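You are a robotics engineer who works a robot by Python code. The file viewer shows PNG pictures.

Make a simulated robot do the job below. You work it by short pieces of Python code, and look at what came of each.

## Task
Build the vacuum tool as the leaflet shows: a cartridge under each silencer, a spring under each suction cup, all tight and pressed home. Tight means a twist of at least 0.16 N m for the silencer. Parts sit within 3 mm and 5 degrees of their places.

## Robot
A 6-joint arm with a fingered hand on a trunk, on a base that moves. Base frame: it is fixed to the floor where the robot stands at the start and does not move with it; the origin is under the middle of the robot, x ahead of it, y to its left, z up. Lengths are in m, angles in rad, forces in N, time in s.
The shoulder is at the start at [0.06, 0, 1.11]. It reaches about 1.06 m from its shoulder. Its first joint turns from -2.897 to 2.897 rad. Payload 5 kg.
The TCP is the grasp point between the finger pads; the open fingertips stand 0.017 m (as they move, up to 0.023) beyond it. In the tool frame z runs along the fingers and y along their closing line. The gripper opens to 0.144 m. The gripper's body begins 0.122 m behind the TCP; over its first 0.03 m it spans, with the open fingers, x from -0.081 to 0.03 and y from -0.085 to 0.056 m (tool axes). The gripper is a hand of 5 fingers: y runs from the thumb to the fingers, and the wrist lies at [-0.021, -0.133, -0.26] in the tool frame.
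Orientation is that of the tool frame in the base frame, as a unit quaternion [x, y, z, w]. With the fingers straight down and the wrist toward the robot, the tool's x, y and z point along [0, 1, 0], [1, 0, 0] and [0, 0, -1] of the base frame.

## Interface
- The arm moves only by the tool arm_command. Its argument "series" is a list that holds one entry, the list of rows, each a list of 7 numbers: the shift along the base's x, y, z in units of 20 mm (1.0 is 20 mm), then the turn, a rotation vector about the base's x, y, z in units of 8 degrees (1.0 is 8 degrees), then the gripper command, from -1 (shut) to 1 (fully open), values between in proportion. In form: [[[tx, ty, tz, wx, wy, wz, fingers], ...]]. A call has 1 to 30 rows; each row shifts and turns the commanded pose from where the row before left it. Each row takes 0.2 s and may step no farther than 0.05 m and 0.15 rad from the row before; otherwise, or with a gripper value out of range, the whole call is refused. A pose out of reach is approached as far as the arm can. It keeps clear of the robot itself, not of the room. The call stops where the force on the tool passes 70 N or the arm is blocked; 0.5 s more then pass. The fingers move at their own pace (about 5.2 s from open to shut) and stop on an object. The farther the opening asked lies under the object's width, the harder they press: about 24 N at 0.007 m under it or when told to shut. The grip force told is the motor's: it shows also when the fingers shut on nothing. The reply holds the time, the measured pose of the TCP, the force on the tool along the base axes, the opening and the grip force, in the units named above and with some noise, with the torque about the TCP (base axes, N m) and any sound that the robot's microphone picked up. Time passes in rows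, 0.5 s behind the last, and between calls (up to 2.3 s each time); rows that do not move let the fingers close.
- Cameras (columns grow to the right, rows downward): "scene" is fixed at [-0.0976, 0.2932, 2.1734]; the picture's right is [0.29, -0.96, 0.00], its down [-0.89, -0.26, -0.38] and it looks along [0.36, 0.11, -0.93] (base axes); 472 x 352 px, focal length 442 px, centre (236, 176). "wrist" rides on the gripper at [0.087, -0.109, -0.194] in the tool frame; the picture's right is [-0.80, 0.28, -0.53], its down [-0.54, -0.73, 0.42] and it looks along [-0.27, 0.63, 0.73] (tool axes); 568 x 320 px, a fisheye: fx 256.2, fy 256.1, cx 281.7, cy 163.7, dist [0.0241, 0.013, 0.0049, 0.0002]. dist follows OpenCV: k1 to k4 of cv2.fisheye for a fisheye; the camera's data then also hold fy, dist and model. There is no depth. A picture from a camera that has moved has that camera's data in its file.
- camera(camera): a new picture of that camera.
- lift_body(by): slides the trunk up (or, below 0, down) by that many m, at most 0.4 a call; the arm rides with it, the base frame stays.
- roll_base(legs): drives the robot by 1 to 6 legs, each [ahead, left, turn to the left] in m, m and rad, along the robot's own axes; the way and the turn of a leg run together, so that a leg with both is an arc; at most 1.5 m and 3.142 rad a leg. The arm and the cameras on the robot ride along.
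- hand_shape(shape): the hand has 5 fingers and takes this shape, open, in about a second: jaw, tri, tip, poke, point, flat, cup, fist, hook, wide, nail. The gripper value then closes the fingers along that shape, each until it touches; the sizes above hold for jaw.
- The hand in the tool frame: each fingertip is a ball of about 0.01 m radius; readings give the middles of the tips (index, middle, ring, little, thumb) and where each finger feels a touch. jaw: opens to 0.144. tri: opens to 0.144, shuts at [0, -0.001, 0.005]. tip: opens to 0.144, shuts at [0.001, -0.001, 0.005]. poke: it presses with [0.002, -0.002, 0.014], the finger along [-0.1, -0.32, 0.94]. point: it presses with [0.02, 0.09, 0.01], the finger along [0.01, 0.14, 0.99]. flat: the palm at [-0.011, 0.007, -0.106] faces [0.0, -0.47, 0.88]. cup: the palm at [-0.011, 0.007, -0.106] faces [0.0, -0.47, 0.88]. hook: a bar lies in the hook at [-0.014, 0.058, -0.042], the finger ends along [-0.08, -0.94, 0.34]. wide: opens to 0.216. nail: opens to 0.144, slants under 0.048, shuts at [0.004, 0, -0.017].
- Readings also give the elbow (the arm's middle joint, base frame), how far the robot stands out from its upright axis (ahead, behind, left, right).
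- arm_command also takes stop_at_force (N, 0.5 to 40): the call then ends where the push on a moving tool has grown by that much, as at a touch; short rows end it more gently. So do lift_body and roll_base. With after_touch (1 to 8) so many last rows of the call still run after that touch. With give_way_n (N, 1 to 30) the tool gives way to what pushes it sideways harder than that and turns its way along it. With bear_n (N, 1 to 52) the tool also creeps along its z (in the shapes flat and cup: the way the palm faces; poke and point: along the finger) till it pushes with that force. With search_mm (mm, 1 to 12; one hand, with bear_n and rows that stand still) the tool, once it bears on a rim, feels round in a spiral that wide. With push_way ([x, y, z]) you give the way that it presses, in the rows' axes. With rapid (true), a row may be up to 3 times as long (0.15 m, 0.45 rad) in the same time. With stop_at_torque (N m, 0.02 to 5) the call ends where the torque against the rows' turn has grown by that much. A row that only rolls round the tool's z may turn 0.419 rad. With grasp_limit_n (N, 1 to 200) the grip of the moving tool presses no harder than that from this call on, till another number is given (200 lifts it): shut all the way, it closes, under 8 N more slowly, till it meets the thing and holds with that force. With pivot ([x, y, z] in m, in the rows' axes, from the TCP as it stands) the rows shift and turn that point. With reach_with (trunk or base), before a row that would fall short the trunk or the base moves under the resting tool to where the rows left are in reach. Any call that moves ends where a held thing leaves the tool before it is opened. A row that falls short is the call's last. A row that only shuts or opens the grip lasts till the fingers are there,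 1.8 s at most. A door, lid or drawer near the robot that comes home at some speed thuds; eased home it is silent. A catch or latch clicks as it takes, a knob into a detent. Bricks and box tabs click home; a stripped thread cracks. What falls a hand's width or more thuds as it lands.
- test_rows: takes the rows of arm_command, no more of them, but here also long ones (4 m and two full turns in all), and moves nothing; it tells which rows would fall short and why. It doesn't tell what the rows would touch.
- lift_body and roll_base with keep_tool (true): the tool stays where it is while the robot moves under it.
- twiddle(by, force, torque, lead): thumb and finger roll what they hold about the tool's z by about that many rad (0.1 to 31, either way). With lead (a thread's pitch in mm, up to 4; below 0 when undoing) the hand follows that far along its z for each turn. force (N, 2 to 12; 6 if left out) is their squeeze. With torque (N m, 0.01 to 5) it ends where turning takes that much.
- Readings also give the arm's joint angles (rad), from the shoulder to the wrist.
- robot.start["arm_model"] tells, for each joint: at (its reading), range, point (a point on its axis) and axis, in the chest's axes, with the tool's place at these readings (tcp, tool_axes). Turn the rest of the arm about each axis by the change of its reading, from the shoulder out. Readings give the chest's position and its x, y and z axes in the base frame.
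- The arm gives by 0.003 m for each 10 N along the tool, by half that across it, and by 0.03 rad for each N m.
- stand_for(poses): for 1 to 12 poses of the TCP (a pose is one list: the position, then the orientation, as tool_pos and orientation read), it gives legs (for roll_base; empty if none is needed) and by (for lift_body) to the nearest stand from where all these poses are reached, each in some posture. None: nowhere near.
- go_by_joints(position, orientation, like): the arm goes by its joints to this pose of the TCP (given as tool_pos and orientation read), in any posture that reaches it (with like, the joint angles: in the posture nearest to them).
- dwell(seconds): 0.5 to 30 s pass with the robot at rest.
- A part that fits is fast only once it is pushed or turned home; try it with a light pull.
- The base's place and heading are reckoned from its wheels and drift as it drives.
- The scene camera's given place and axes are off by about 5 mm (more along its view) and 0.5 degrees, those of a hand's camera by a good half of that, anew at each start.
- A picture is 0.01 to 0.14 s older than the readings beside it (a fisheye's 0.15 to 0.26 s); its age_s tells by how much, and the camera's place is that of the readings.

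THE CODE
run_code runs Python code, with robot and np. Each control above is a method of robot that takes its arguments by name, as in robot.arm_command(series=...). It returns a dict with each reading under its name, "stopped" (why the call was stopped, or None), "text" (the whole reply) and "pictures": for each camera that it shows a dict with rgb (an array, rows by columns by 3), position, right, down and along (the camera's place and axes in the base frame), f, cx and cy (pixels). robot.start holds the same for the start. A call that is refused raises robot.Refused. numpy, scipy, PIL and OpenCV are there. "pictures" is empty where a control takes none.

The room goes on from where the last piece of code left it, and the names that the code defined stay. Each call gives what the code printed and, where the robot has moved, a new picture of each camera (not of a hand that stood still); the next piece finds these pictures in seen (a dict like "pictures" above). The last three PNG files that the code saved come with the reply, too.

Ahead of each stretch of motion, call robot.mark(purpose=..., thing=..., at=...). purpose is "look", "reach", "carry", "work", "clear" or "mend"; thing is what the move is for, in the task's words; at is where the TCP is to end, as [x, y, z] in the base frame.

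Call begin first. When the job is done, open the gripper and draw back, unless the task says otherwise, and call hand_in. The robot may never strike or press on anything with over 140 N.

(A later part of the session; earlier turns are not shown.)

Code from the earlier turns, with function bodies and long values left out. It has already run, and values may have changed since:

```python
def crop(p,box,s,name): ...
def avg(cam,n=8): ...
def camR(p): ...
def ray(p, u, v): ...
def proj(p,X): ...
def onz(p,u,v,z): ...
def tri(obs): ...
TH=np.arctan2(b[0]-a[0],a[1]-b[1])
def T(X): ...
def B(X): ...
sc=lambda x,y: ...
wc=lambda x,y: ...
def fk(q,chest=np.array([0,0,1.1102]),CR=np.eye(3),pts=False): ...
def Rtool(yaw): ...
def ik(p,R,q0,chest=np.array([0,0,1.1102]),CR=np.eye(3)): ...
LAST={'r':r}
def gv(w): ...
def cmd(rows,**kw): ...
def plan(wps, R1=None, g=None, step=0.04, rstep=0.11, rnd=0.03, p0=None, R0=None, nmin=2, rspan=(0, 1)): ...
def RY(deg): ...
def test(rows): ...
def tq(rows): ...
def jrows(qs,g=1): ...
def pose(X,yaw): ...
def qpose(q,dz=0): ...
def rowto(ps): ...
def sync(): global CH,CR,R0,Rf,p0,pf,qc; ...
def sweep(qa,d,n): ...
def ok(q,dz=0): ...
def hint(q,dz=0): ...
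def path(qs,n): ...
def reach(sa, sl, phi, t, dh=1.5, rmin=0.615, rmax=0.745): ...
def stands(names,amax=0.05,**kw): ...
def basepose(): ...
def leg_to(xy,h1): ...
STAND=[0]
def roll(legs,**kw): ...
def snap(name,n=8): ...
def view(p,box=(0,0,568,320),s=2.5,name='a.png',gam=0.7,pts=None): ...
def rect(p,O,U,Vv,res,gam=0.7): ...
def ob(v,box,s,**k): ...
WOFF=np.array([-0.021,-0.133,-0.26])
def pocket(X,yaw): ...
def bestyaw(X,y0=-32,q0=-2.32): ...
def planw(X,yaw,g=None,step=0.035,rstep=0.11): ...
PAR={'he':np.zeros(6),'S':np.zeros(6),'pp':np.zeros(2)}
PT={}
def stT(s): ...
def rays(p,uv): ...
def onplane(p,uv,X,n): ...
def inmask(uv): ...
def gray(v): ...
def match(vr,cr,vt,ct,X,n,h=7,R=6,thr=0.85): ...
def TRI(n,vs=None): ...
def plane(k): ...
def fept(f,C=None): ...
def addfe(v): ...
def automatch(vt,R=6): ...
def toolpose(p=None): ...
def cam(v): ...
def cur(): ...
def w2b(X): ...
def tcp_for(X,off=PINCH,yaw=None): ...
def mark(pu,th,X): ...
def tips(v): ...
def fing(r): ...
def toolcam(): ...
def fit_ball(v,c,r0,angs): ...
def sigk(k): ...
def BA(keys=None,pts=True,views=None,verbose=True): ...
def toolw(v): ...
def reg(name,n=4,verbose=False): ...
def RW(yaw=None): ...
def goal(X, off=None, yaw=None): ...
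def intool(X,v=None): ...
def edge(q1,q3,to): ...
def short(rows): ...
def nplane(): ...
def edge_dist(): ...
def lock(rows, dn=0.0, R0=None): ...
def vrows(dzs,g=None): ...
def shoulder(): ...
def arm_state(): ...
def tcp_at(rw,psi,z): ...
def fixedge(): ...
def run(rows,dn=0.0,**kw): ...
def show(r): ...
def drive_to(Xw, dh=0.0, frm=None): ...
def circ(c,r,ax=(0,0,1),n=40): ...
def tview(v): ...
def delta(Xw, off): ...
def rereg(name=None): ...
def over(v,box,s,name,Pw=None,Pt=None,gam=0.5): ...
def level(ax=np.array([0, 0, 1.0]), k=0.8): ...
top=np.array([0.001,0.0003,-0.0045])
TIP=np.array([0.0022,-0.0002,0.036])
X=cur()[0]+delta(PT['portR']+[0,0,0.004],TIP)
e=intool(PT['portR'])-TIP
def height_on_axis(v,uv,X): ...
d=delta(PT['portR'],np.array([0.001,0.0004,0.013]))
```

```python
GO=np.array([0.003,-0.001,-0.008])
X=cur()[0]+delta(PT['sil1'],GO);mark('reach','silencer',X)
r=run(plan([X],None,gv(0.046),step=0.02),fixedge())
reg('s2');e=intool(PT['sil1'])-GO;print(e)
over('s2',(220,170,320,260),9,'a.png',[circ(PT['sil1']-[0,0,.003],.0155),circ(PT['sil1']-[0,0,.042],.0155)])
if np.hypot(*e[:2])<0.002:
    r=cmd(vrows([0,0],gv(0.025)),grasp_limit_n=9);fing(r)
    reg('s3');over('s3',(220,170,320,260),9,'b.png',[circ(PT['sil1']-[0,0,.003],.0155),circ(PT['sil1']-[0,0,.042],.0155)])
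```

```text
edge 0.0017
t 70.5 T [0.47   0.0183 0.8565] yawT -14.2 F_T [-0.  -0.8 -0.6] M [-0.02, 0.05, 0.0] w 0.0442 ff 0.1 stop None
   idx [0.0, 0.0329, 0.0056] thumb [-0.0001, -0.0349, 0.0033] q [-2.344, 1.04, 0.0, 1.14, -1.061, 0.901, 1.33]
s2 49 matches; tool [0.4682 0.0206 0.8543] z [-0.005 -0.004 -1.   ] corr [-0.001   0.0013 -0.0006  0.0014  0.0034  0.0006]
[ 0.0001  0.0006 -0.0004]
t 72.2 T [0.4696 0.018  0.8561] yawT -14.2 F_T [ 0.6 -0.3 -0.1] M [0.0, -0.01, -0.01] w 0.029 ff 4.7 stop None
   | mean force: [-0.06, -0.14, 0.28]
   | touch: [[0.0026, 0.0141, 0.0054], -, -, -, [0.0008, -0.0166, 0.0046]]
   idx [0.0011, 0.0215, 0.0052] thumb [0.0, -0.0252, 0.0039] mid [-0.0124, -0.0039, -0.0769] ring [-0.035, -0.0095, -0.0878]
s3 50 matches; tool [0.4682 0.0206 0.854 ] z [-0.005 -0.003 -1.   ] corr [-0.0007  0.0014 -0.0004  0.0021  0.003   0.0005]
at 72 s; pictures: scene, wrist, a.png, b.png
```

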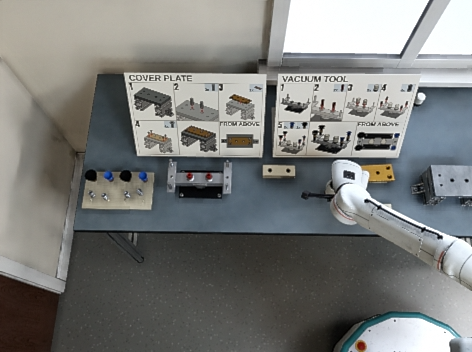

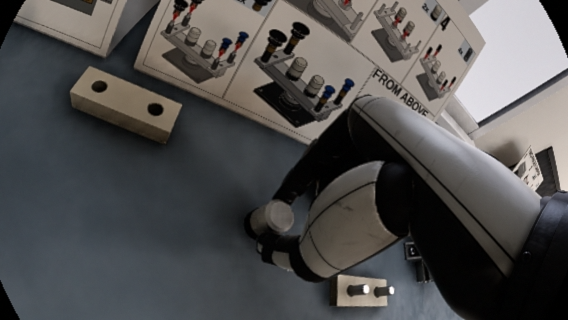

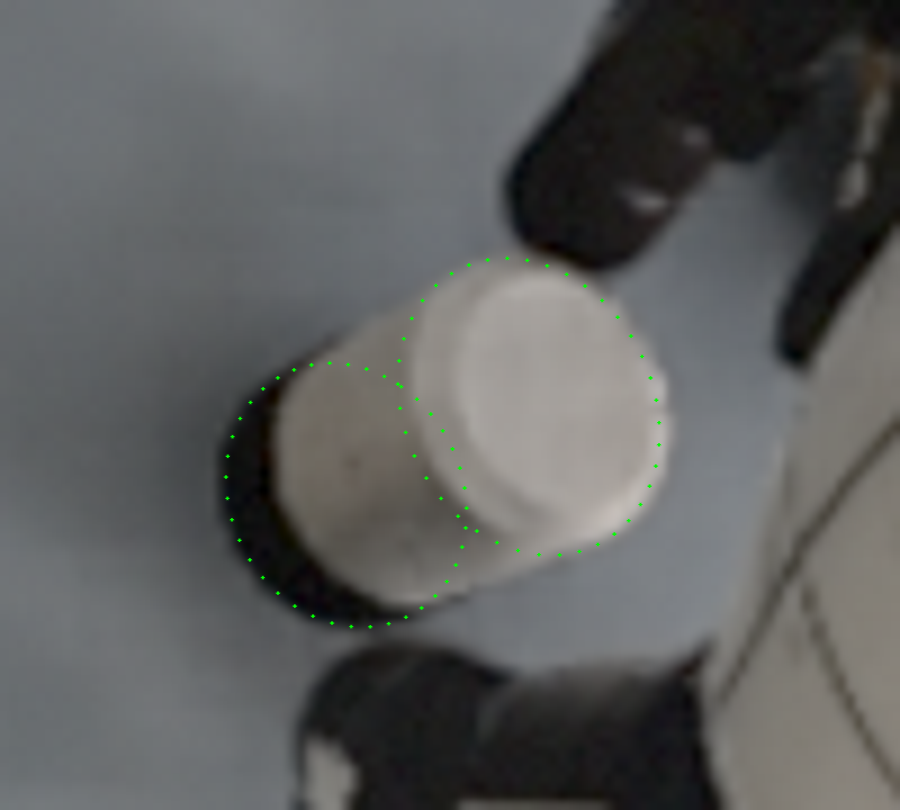

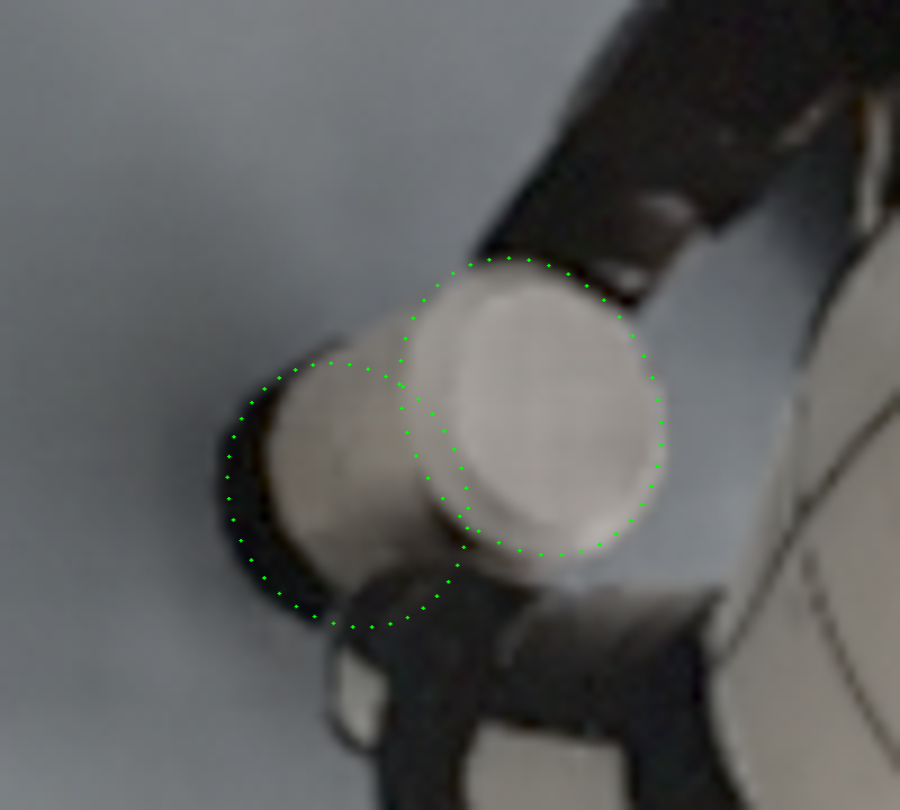

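```python
mark('carry','silencer',w2b(PT['portL'])+[0,0,.03])
r=run(plan([cur()[0]+[0,0,0.04],tcp_at(0.69,-70,0.975)],None,gv(0.022),step=0.02,rnd=0.02),fixedge())
drive_to(PT['portL']-[0,0.003,0]);fing(LAST['r'])
reg('s4');print(intool(PT['portL']))
top=np.array([0.0035,-0.0005,-0.0084])
def silc(top,bot=None):
    bot=top+[0,0,.0425] if bot is None else bot;ax=(bot-top)/np.linalg.norm(bot-top)
    return [circ(top+ax*.003,.0152,ax),circ(bot,.0155,ax)]
over('s4',(200,180,310,270),11,'b.png',[circ(PT['portL'],.011)],silc(top))
```

```text
edge 0.0011
t 74.5 T [ 0.4659 -0.0089  0.974 ] yawT -26.3 F_T [-0.  -0.4 -0.2] M [0.0, 0.04, -0.01] w 0.0248 ff 8.8 stop None
   | touch: [[0.0033, 0.0139, 0.0051], -, -, -, [0.001, -0.0156, 0.0044]]
   idx [0.0004, 0.0208, 0.006] thumb [0.0005, -0.0241, 0.0044] q [-2.346, 0.871, 0.0, 1.133, -1.061, 1.206, 1.251]
t 77.4 T [0.4843 0.4706 0.9741] yawT -26.3 F_T [-0.4  0.5 -0.4] M [0.04, -0.01, -0.02] w 0.0248 ff 9.2 stop None
   | touch: [[0.003, 0.0138, 0.0063], -, -, -, [0.0013, -0.0165, 0.0055]]
base T [-0.1398  0.0929] -90.76 q [-2.344, 0.867, 0.0, 1.136, -1.056, 1.201, 1.251]
   idx [0.0004, 0.0208, 0.006] thumb [0.0005, -0.0241, 0.0044] mid [-0.0117, -0.0027, -0.0839] ring [-0.0361, -0.0058, -0.0931]
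stand 7 [-0.0066  0.0089  0.0045] 166
s4 166 matches; tool [0.4769 0.4779 0.9734] z [ 0.    -0.005 -1.   ] corr [-0.      0.     -0.001  -0.0048 -0.0015  0.    ]
[0.0015 0.0075 0.0828]
at 77 s; pictures: scene, wrist, b.png
```

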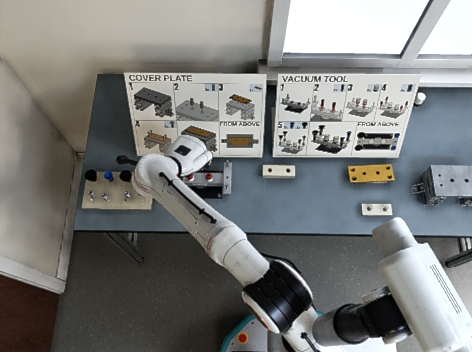

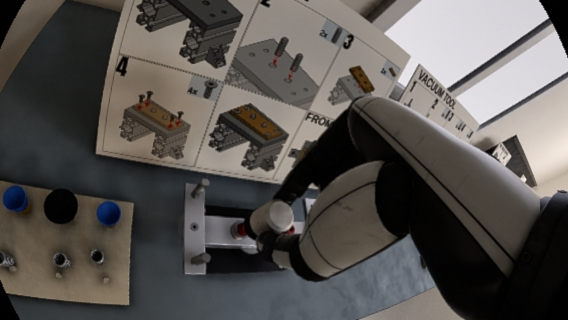

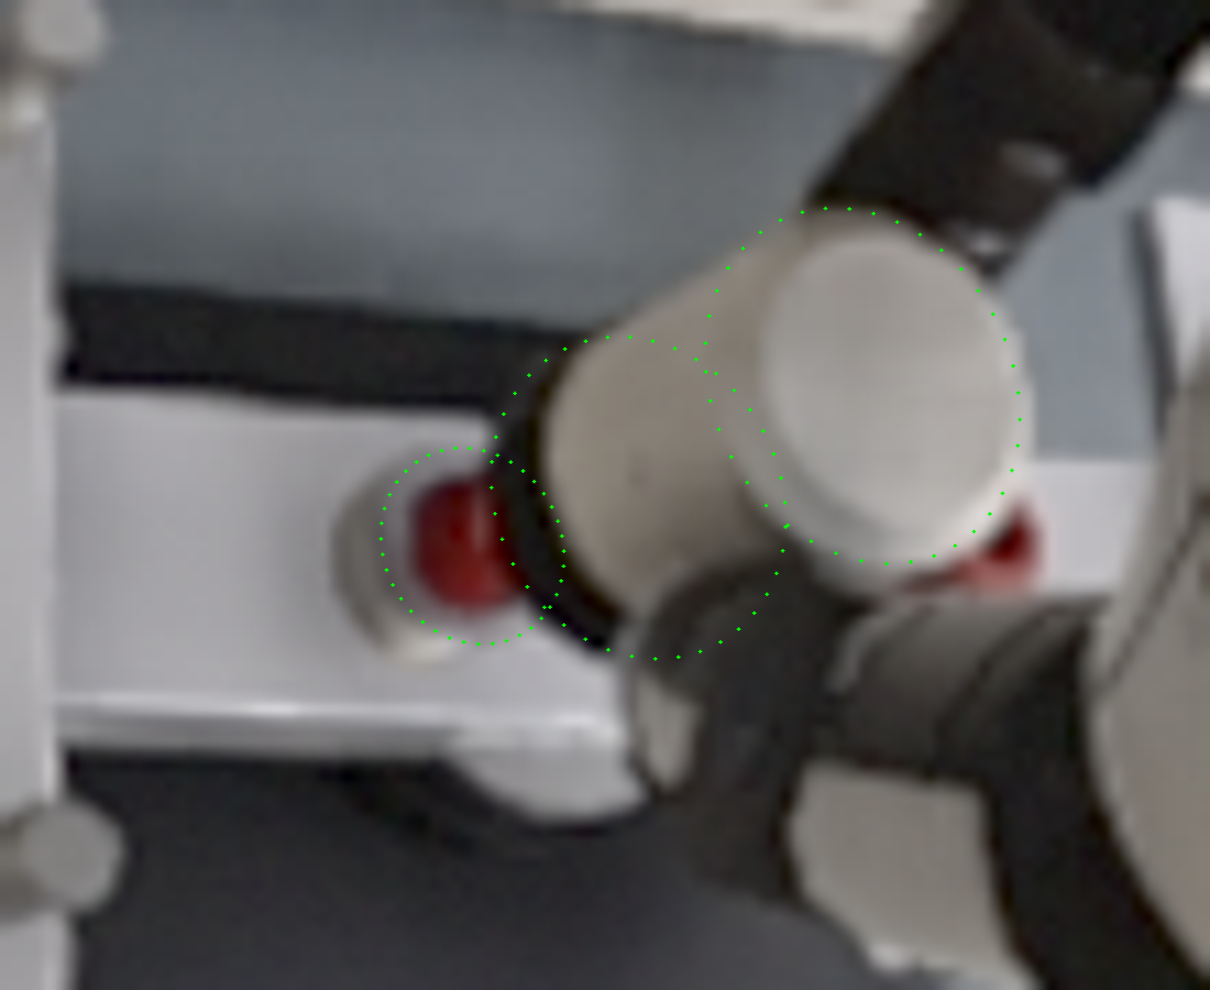

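```python
BOT=top+[0,0,.0425]
p0=cur()[0];X=p0+delta(PT['portL']+[0,0,0.005],BOT)
r=run(plan([X+[0,0,0.018],X],level(k=.6),step=0.01,rnd=0.008),fixedge())
reg('s5');e=intool(PT['portL'])-BOT;print(e,arm_state())
over('s5',(200,180,310,270),10,'b.png',[circ(PT['portL'],.011),circ(PT['portL']-[0,0,.01],.011),PT['sL']],silc(top))
```

```text
edge 0.0017
t 79.1 T [0.4896 0.4648 0.9299] yawT -35.5 F_T [ 0.2 -0.4  0.1] M [0.03, -0.04, 0.0] w 0.0248 ff 9.4 stop None
   | touch: [[0.004, 0.0143, 0.0059], -, -, -, [0.0003, -0.016, 0.0051]]
   idx [0.0004, 0.0208, 0.006] thumb [0.0005, -0.0241, 0.0044] q [-2.346, 0.993, 0.0, 1.026, -1.089, 1.306, 1.353]
s5 240 matches; tool [0.484  0.4708 0.9295] z [ 0.001 -0.001 -1.   ] corr [ 0.0007 -0.0026  0.0004  0.0013 -0.0003  0.0001]
[ 0.0005 -0.002   0.0048] (np.float64(0.708762980422047), np.float64(-79.19398333876515))
at 79 s; pictures: scene, wrist, b.png
```

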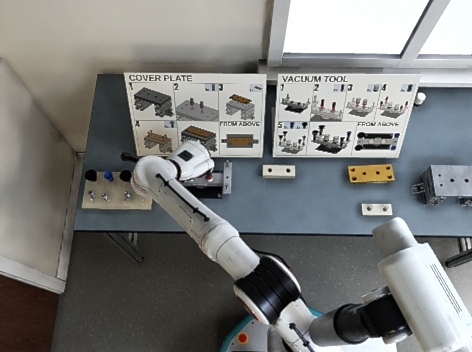

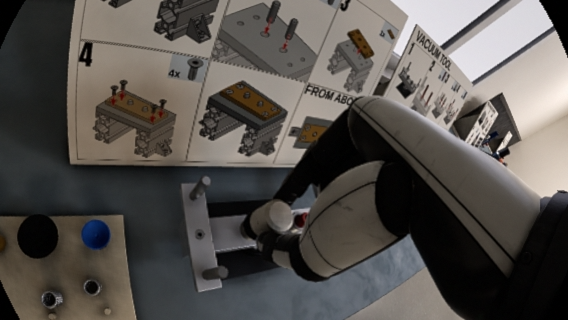

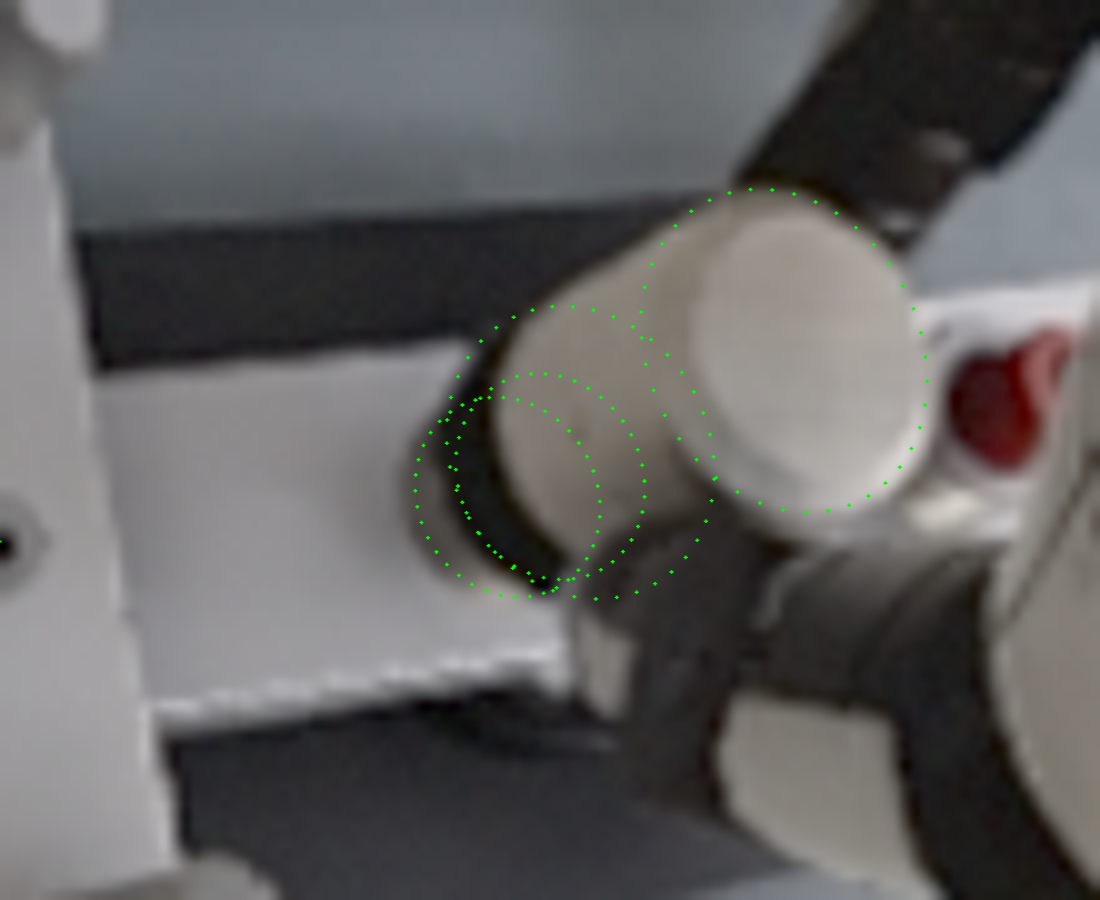

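```python
d=delta(PT['portL'],BOT);d[2]=-0.0015
r=run([list(d/.02)+[0,0,0,LAST['g']]]+vrows([-.0015]*10),fixedge(),stop_at_force=3)
reg('s6');e=intool(PT['portL'])-BOT;print(e)
over('s6',(200,180,310,270),10,'b.png',[circ(PT['portL']-[0,0,.011],.011),PT['sL']],silc(top))
```

```text
edge 0.0019
t 81.3 T [0.4895 0.4653 0.9206] yawT -33.3 F_T [ 3.1  0.3 -0.4] M [-0.01, 0.0, 0.02] w 0.0231 ff 6.1 stop stopped in row 8: the force on the tool changed by as much as was asked; the commanded pose now lies on the row's line, as far along as the tool got
   | touch: [[0.0032, 0.014, 0.0059], -, -, -, [0.0001, -0.0152, 0.0053]]
   | stopped in row 8: the force on the tool changed by as much as was asked; the commanded pose now lies on the row's line, as far along as the tool got
   idx [0.0007, 0.0219, 0.0053] thumb [-0.0011, -0.024, 0.0036] q [-2.344, 0.986, 0.0, 1.061, -1.08, 1.248, 1.363]
s6 229 matches; tool [0.4832 0.4723 0.9198] z [-0.001  0.003 -1.   ] corr [ 0.0004 -0.0027  0.0008  0.0013 -0.001  -0.0002]
[-0.0004 -0.0002 -0.0049]
at 81 s; pictures: scene, wrist, b.png
```

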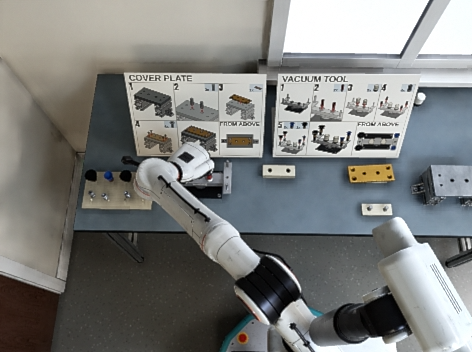

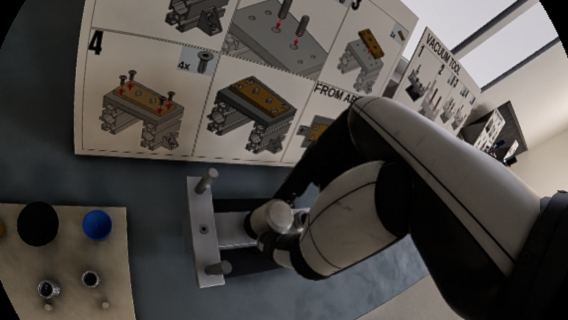

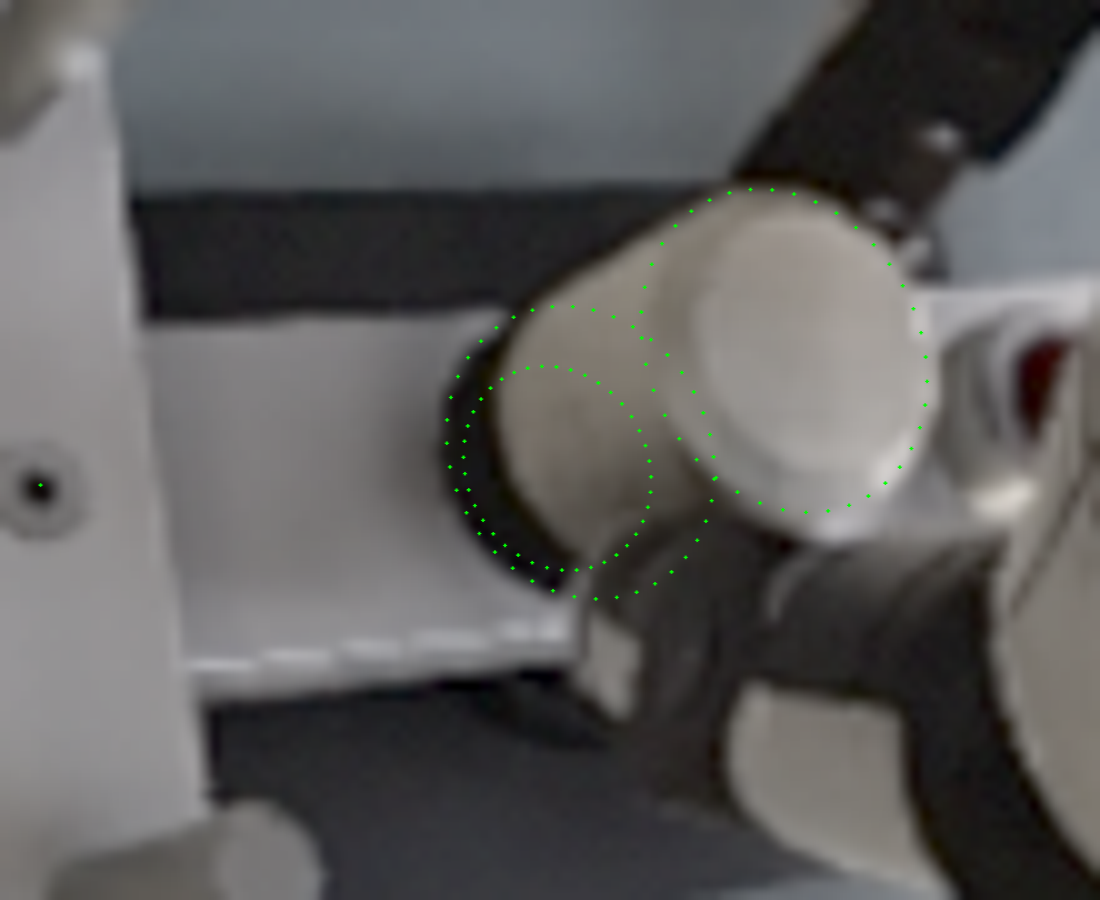

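```python
mark('work','silencer',cur()[0]-[0,0,0.005])
d=B([0.001,0.0003,-0.001])
r=run([list(d/.02)+[0,0,0,gv(0.018)]]+vrows([-.001]*4,gv(0.018)),fixedge(),stop_at_force=3)
reg('s7');print(intool(PT['portL'])-BOT)
r=robot.twiddle(by=3.0,force=6,torque=0.2,lead=1.5);LAST['r']=r;show(r);fing(r)
reg('s8');print(intool(PT['portL'])-BOT)
over('s8',(200,180,310,270),10,'b.png',[circ(PT['portL']-[0,0,.005],.0155),circ(PT['portL']+[0,0,.0375],.0115),PT['sL']])
```

```text
edge 0.0023
t 82.5 T [0.4895 0.4659 0.9202] yawT -33.8 F_T [ 0.2 -2.3  1. ] M [0.0, 0.0, -0.03] w 0.0248 ff 9.0 stop stopped in row 4: the force on the tool changed by as much as was asked; the commanded pose now lies on the row's line, as far along as the tool got
   | touch: [[0.0013, 0.0131, 0.0065], -, -, -, [0.0005, -0.0152, 0.0051]]
   | stopped in row 4: the force on the tool changed by as much as was asked; the commanded pose now lies on the row's line, as far along as the tool got
   idx [0.0012, 0.0207, 0.0057] thumb [-0.0011, -0.024, 0.0036] q [-2.344, 0.995, 0.0, 1.047, -1.082, 1.262, 1.36]
s7 234 matches; tool [0.4835 0.4726 0.9193] z [-0.002  0.001 -1.   ] corr [ 0.0007 -0.003  -0.0001  0.0007  0.0009 -0.0011]
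[-0.0007 -0.0003 -0.0054]
t 93.3 T [0.4889 0.4675 0.9206] yawT -33.8 F_T [ 0.5  0.5 -0.4] M [0.01, 0.01, -0.01] w 0.0317 ff 0.0 stop None
   | fingers rolled: 3.019
   | strokes: 5
   idx [0.008, 0.0252, 0.0059] thumb [-0.0089, -0.0262, 0.0046] mid [-0.012, -0.004, -0.0733] ring [-0.0355, -0.0074, -0.0848]
s8 233 matches; tool [0.4833 0.4736 0.9186] z [-0.002  0.002 -1.   ] corr [ 0.002  -0.0029 -0.0006  0.0007  0.      0.0013]
[-0.0014  0.0004 -0.0061]
at 93 s; pictures: scene, wrist, b.png
```

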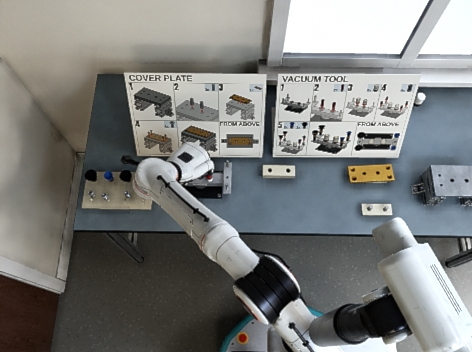

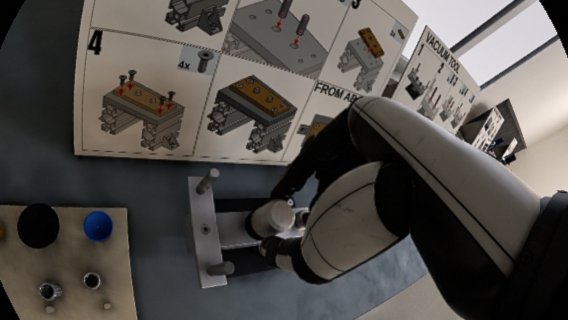

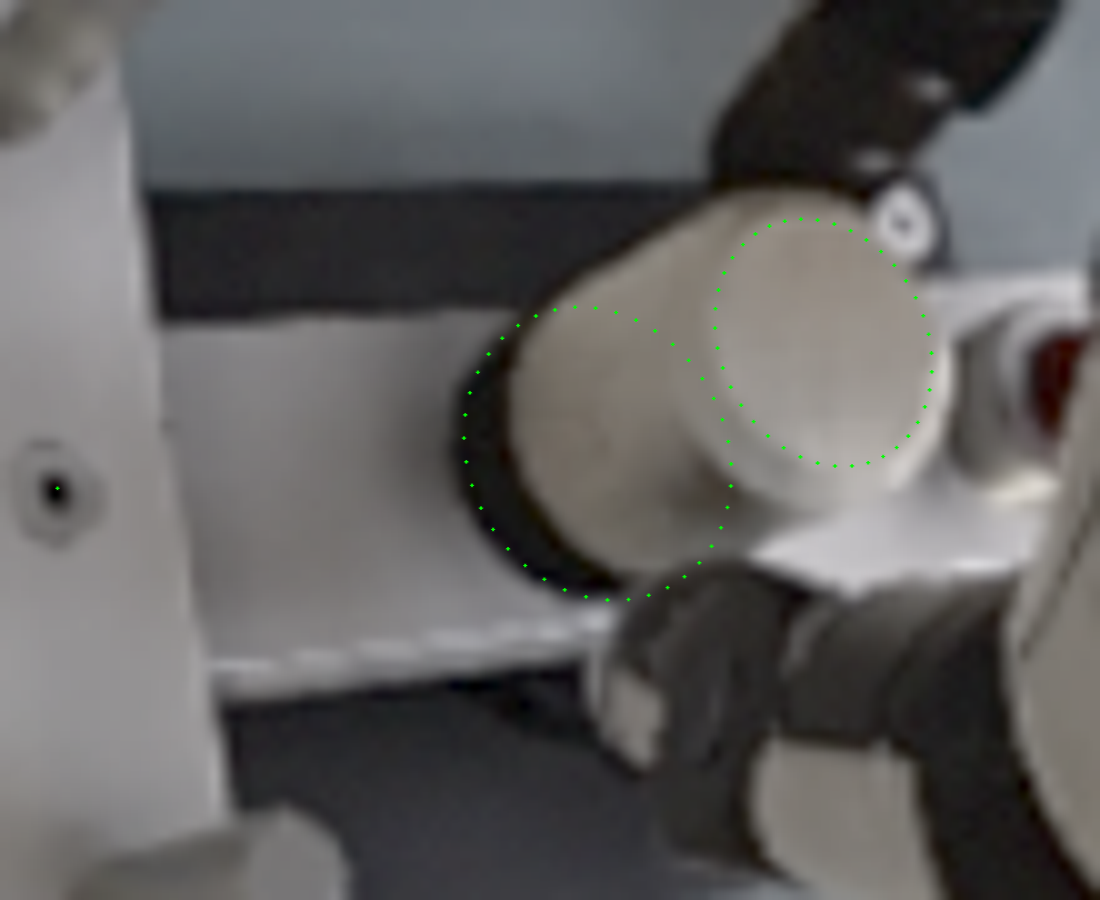

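```python
print(edge_dist())
r=robot.twiddle(by=18.0,force=10,torque=0.22,lead=1.5);LAST['r']=r;show(r);fing(r);print(r['joint angles'])
reg('s9');print(intool(PT['portL'])-BOT)
over('s9',(200,180,310,270),10,'b.png',[circ(PT['portL']-[0,0,.005],.0155),circ(PT['portL']+[0,0,.0375],.0115),PT['sL']])
```

```text
0.002312632080992663
t 136.7 T [0.4899 0.4675 0.9172] yawT -33.8 F_T [-0.6  2.  -0.2] M [-0.01, 0.01, 0.01] w 0.0261 ff 8.7 stop the wrist has no room to roll
   | mean force: [0.6, 0.97, 0.08]
   | touch: [[0.0014, 0.0151, 0.0055], -, -, -, [0.0011, -0.0146, 0.0044]]
   | fingers rolled: 12.898
   | strokes: 18
   | stopped: the wrist has no room to roll
   idx [0.0, 0.0218, 0.0057] thumb [-0.0003, -0.0244, 0.0044] mid [-0.0122, -0.004, -0.0837] ring [-0.0356, -0.007, -0.0915]
[-2.346, 1.0, 0.0, 1.045, -1.08, 1.257, 1.365]
s9 238 matches; tool [0.4834 0.4737 0.9155] z [-0.002  0.002 -1.   ] corr [ 0.0012 -0.0028  0.0001  0.001  -0.0003  0.0008]
[-0.0016  0.0004 -0.0092]
at 137 s; pictures: scene, wrist, b.png
```

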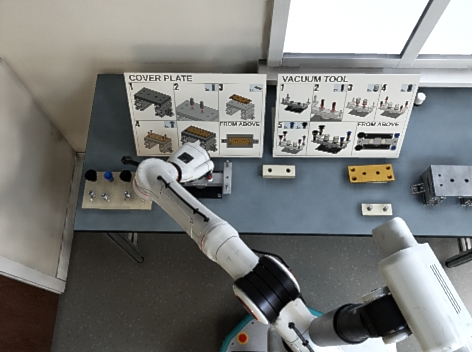

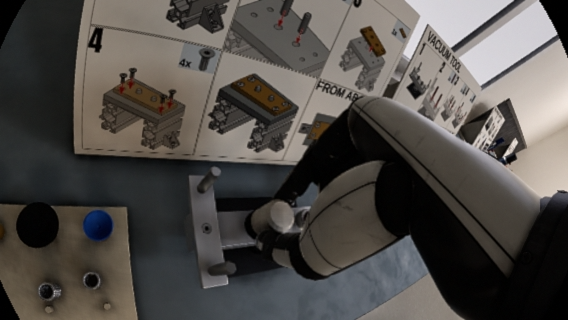

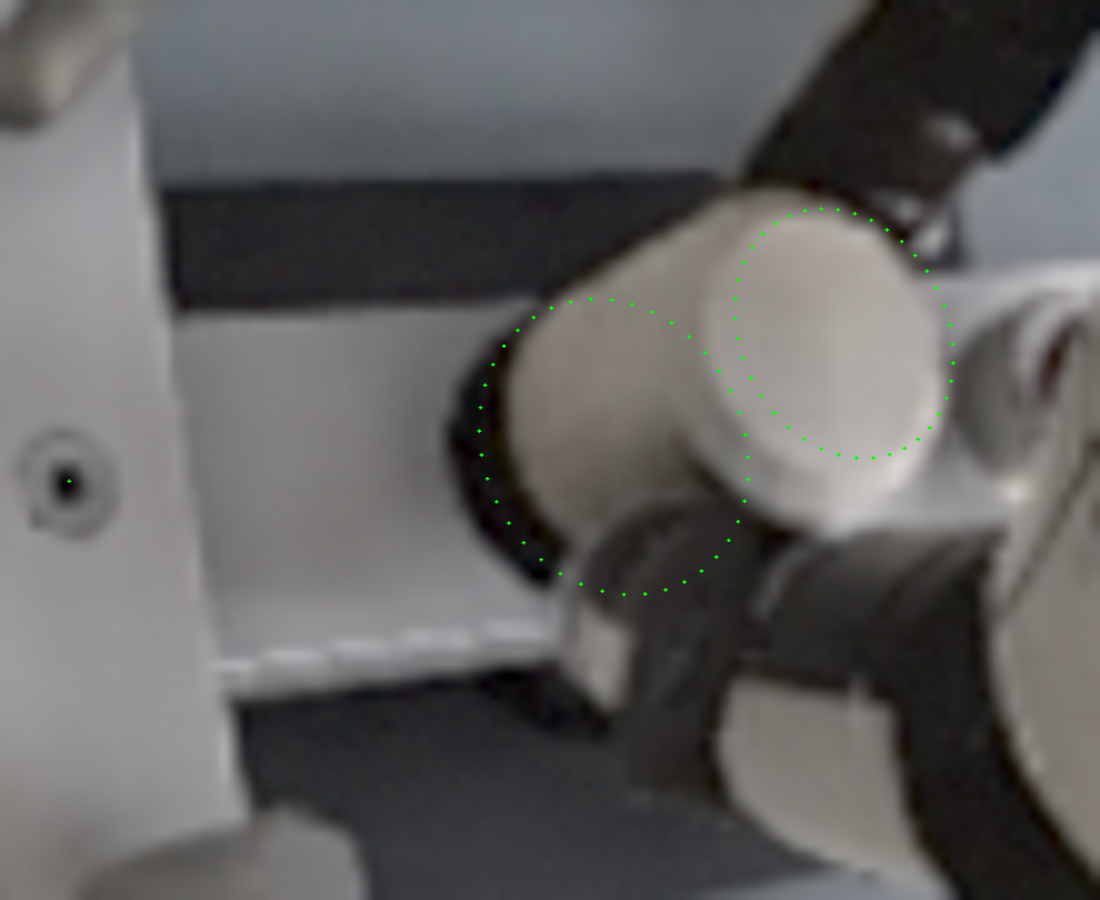

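```python
r=cmd(vrows([0],gv(0.016)),grasp_limit_n=20);fing(r)
def pivot_of(Xw):
    tp,tR=toolw(LAST['v']);d=B(stT(STAND[0])[0].T@(np.array(Xw)-tp));d[2]=0;return [float(x) for x in d]
rows=[[0,0,0,0,0,-0.02/np.radians(8),gv(0.016)]]*16
print(short(rows))
r=cmd(rows,stop_at_torque=0.22,pivot=pivot_of(PT['portL']));fing(r);print(r['joint angles'])
reg('s10');print(intool(PT['portL'])-BOT,arm_state())
over('s10',(200,180,310,270),10,'b.png',[circ(PT['portL']-[0,0,.010],.0155),circ(PT['portL']+[0,0,.0325],.0115),PT['sL']])
```

```text
t 137.3 T [0.4895 0.4672 0.9169] yawT -33.8 F_T [-0.7  0.9  0.5] M [0.0, -0.04, -0.04] w 0.0268 ff 20.4 stop None
   | mean force: [-0.5, 1.36, -0.06]
   | touch: [[0.0004, 0.0147, 0.0066], -, -, -, [-0.0006, -0.0147, 0.0035]]
   idx [0.0007, 0.0221, 0.005] thumb [0.0007, -0.0224, 0.0037] mid [-0.0117, -0.0025, -0.0829] ring [-0.036, -0.0058, -0.0918]
every row is in reach
t 140.3 T [0.4896 0.4682 0.9162] yawT -43.3 F_T [ 0.  -0.9  1.9] M [0.02, -0.06, 0.19] w 0.0252 ff 20.5 stop stopped in row 10: the torque grew by the amount asked; the commanded pose is now the measured one
   | touch: [[0.0012, 0.0143, 0.0064], -, -, -, [-0.0013, -0.015, 0.0038]]
   | stopped in row 10: the torque grew by the amount asked; the commanded pose is now the measured one
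   idx [0.0013, 0.0207, 0.0058] thumb [-0.0017, -0.0225, 0.0043] mid [-0.0115, -0.0026, -0.0839] ring [-0.036, -0.0058, -0.0918]
[-2.356, 1.082, 0.0, 0.897, -1.112, 1.445, 1.388]
s10 278 matches; tool [0.4842 0.4744 0.9153] z [ 0.004  0.003 -1.   ] corr [ 0.0011 -0.0018 -0.0004  0.0004  0.001  -0.0005]
[-0.0027 -0.0002 -0.0094] (np.float64(0.7268913108974218), np.float64(-87.45844851093791))
at 140 s; pictures: scene, wrist, b.png
```

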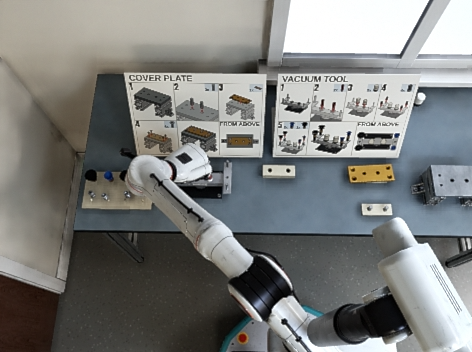

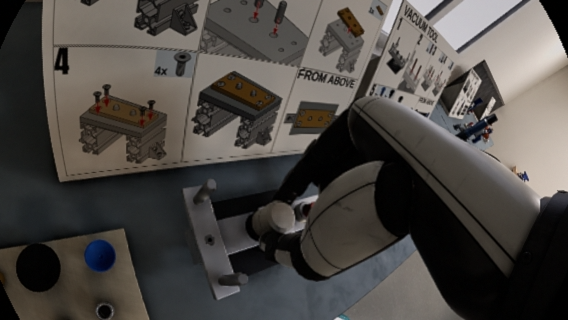

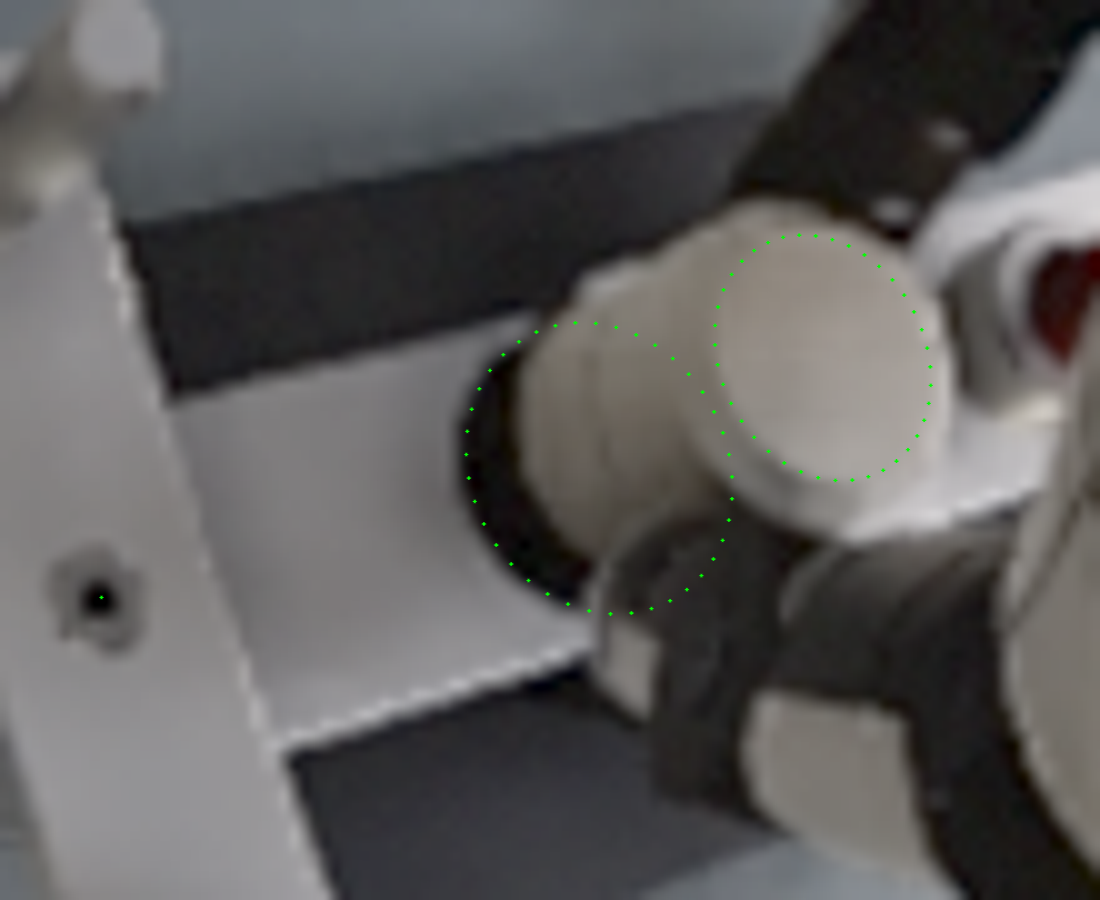

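```python
r=cmd([[0,0,0,0,0,-0.02/np.radians(8),gv(0.016)]]*2,stop_at_torque=0.12,pivot=pivot_of(PT['portL']));print(r['joint angles'])
r=robot.dwell(seconds=0.5);LAST['r']=r;show(r)
view(cam('S'),(370,40,472,170),9,'a.png',0.9)
cS=cam('S');ZT=0.8205
for n,u,v,z in [('sil2',421.5,96.7,ZT+.0425),('sil2b',417.8,102,ZT),('leafTR',421,74,1.085),('leafBR',398.5,158,ZT),('sill',440,87,0.9),('sill',440,87,1.0),('tabFL',97.5,74.5,ZT),('foot',447,266,.02),('edge',472,236,ZT),('edge',74,230,ZT)]:
    print(n,onz(cS,u,v,z))
print(tri([(cS,421,74),(cam('c1'),477.2,86.5)]))
```

```text
t 140.9 T [0.4896 0.4683 0.9163] yawT -45.3 F_T [-0.9 -1.4  0.4] M [0.05, -0.06, 0.27] w 0.0249 ff 19.6 stop None
   | touch: [[0.0006, 0.0154, 0.0048], -, -, -, [-0.0023, -0.0144, 0.0036]]
[-2.358, 1.105, 0.0, 0.855, -1.122, 1.492, 1.384]
t 141.4 T [0.4895 0.4683 0.9162] yawT -45.3 F_T [-1.5 -1.1  1.3] M [-0.01, -0.05, 0.27] w 0.0251 ff 19.9 stop None
   | mean force: [-0.73, -1.73, 1.02]
   | touch: [[0.0008, 0.015, 0.0052], -, -, -, [-0.0013, -0.0145, 0.0041]]
sil2 [ 0.8193 -0.3046  0.863 ]
sil2b [ 0.824  -0.3085  0.8205]
leafTR [ 0.7558 -0.2092  1.085 ]
leafBR [ 0.6021 -0.2167  0.8205]
sill [ 0.8363 -0.3552  0.9   ]
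sill [ 0.7692 -0.3033  1.    ]
tabFL [0.9043 0.8525 0.8205]
foot [ 0.398  -0.7034  0.02  ]
edge [ 0.3385 -0.4206  0.8205]
edge [0.3181 0.8403 0.8205]
(array([ 0.7537, -0.2102,  1.0839]), [0.0025, 0.0025])
at 141 s; pictures: scene, wrist, a.png
```

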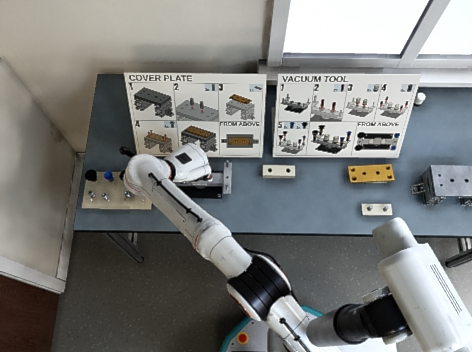

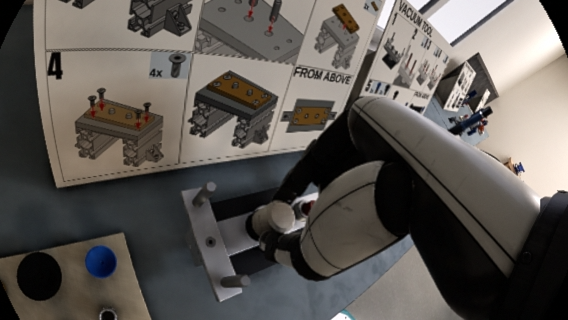

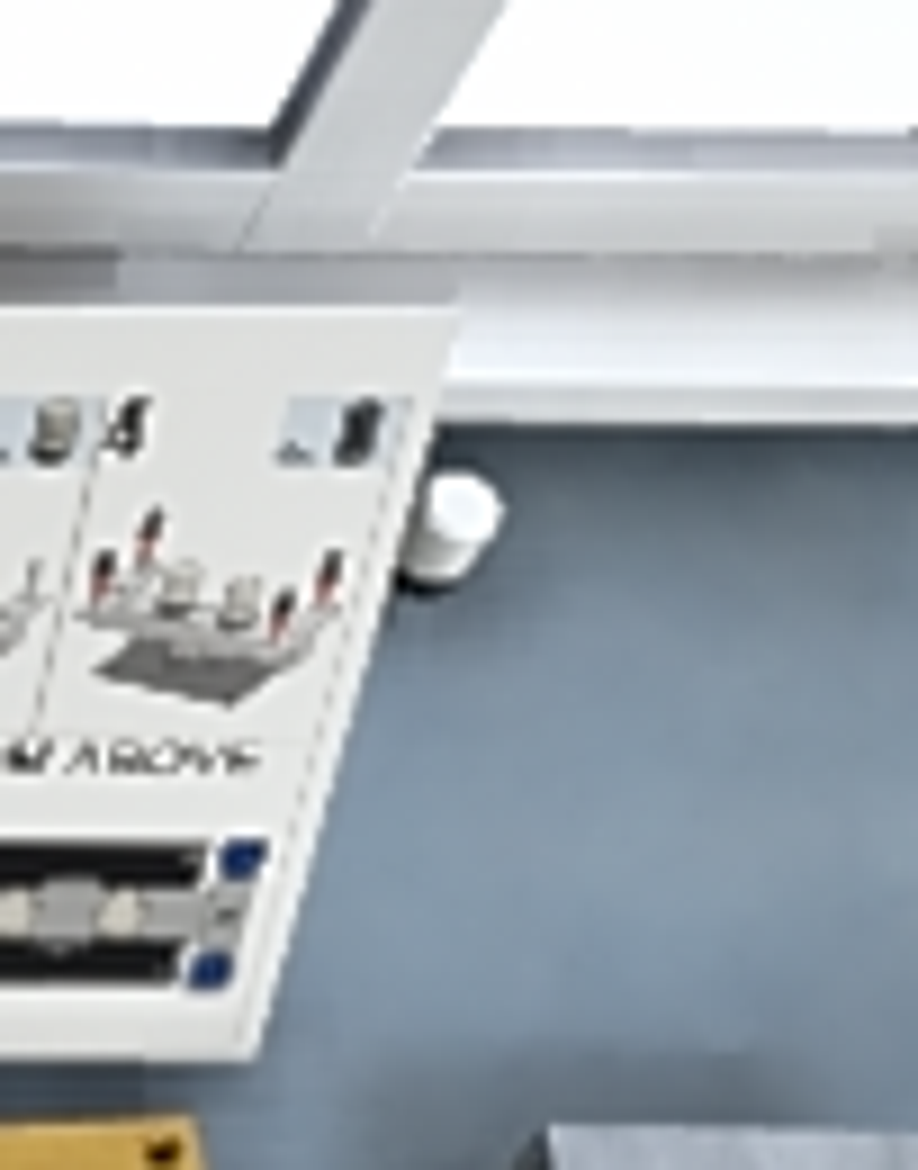

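```python
def line_az(obs):
    A=[];b=[]
    for v,u,w in obs:
        o,d=ray(cam(v),u,w);o2=np.array([o[0]+.016*(o[1]+.3),o[2]]);d2=np.array([d[0]+.016*d[1],d[2]]);n=np.array([-d2[1],d2[0]])/np.linalg.norm(d2);A.append(n);b.append(n@o2)
    x=np.linalg.lstsq(np.array(A),np.array(b),rcond=None)[0];return x,np.array(A)@x-b
print('sill low',line_az([('S',440,87.2),('t1',337,19.1),('c1',287,56)]));print('sill top',line_az([('S',440,82.8),('t1',337,13.5),('c1',291,41)]))
print('blue thing',tri([(cam('t1'),372,66),(cam('t2'),279,32)]),'fixture',tri([(cam('t1'),355,66),(cam('t2'),269,66.5),(cS,431,165)]))
view(cam('c1'),(250,0,330,100),9,'a.png',0.6)
HP=np.array([[0,0.04,0.015],[0,-0.045,0.015],[0.02,0.06,-0.06],[-0.08,0.058,-0.07],[0.03,-0.07,-0.08],[0.03,0.05,-0.13],[-0.08,0.05,-0.13],[0.03,-0.09,-0.15],[-0.08,-0.09,-0.15],[0.115,-0.109,-0.18],[0.087,-0.135,-0.18],[0.087,-0.085,-0.18],[0.02,-0.17,-0.22],[-0.06,-0.17,-0.22]])
LP=np.array([[0.602+.153*t,l,0.82+.265*t] for t in np.linspace(0,1,30) for l in np.linspace(-.215,.67,90)]);LP[:,0]-=0.02*(LP[:,1]+.215)
from scipy.spatial import cKDTree
KD=cKDTree(LP)
def hand_at(b,rw,psi,z,beta=135.1):
    phi=np.radians(b[2]+beta);h=np.radians(b[2]);w=np.array([b[0]+.06*np.cos(h)+rw*np.cos(phi),b[1]+.06*np.sin(h)+rw*np.sin(phi),z+.26]);R=Rtool(phi+np.radians(psi));t=w-R@WOFF;return t,R
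def arc(b0,b1,n=15):
    th=np.radians(b1[2]-b0[2]);Vm=lambda t:np.eye(2) if abs(t)<1e-6 else np.array([[np.sin(t),-(1-np.cos(t))],[1-np.cos(t),np.sin(t)]])/t
    v=np.linalg.solve(Vm(th),np.array(b1[:2])-b0[:2]);return [np.r_[b0[:2]+Vm(th*s)@v*s,b0[2]+np.degrees(th)*s] for s in np.linspace(0,1,n)]
def basew():
    p,h=basepose();Rs,ts=stT(STAND[0]);return np.r_[(Rs@T(np.r_[p,0])+ts)[:2],np.degrees(h-TH+PAR[STAND[0]][2])]
PT['sil2']=np.array([0.821,-0.306,0.863])
b0=basew();b1=np.array([0,0,-127.]);b1[:2]=(PT['sil2']-hand_at(b1,0.725,22,0.855)[0])[:2];print(b0,b1,hand_at(b0,*arm_state(),0.916)[0])
for path_ in ([b0,b1],[b0,np.array([-0.13,-0.25,-100.]),b1]):
    o=[]
    for a,b in zip(path_[:-1],path_[1:]):
        for x in arc(a,b):
            t,R=hand_at(x,0.635,-89,0.985);o.append((KD.query(t+HP@R.T)[0].min(),*t[:2]))
    o=np.array(o);print(o[o[:,0].argmin()],o[-1])
for s in np.linspace(0,1,6):
    t,R=hand_at(b1,0.635+.09*s,-89+111*s,0.985-.03*s);print(t,KD.query(t+HP@R.T)[0].min(),(t+HP@R.T)[:,0].max())
t,R=hand_at(b1,.725,22,.855);print(KD.query(t+HP@R.T)[0].min(),(t+HP@R.T)[:4])
```

```text
sill low (array([0.8553, 0.8686]), array([-0.    ,  0.0001, -0.0001]))
sill top (array([0.8488, 0.905 ]), array([-0.    ,  0.0004, -0.0004]))
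blue thing (array([ 0.5711, -0.5747,  0.8623]), [0.0132, 0.0132]) fixture (array([ 0.5362, -0.2778,  0.9177]), [0.0031, 0.0032, 0.0003])
[ -0.145    0.0989 -90.5008] [   0.0348   -0.4451 -127.    ] [0.4861 0.4752 0.916 ]
[ 0.0218  0.6486 -0.1799] [ 0.1886  0.6691 -0.5316]
[ 0.0903  0.5705 -0.2038] [ 0.1886  0.6691 -0.5316]
[ 0.6691 -0.5316  0.985 ] 0.18863321641630013 0.765448528682319
[ 0.7322 -0.5037  0.979 ] 0.1491824927177064 0.7838342809997091
[ 0.7824 -0.4607  0.973 ] 0.1118517942249755 0.8425374173838117
[ 0.8149 -0.4084  0.967 ] 0.08472526649840363 0.8779727305499401
[ 0.8275 -0.3543  0.961 ] 0.0860056865608099 0.8959426964003885
[ 0.821 -0.306  0.955] 0.09232667689365183 0.9112996413657994
0.06167399387059979 [[ 0.8556 -0.2859  0.84  ]
 [ 0.7821 -0.3286  0.84  ]
 [ 0.8629 -0.2586  0.915 ]
 [ 0.9113 -0.3461  0.925 ]]
at 141 s; pictures: a.png
```

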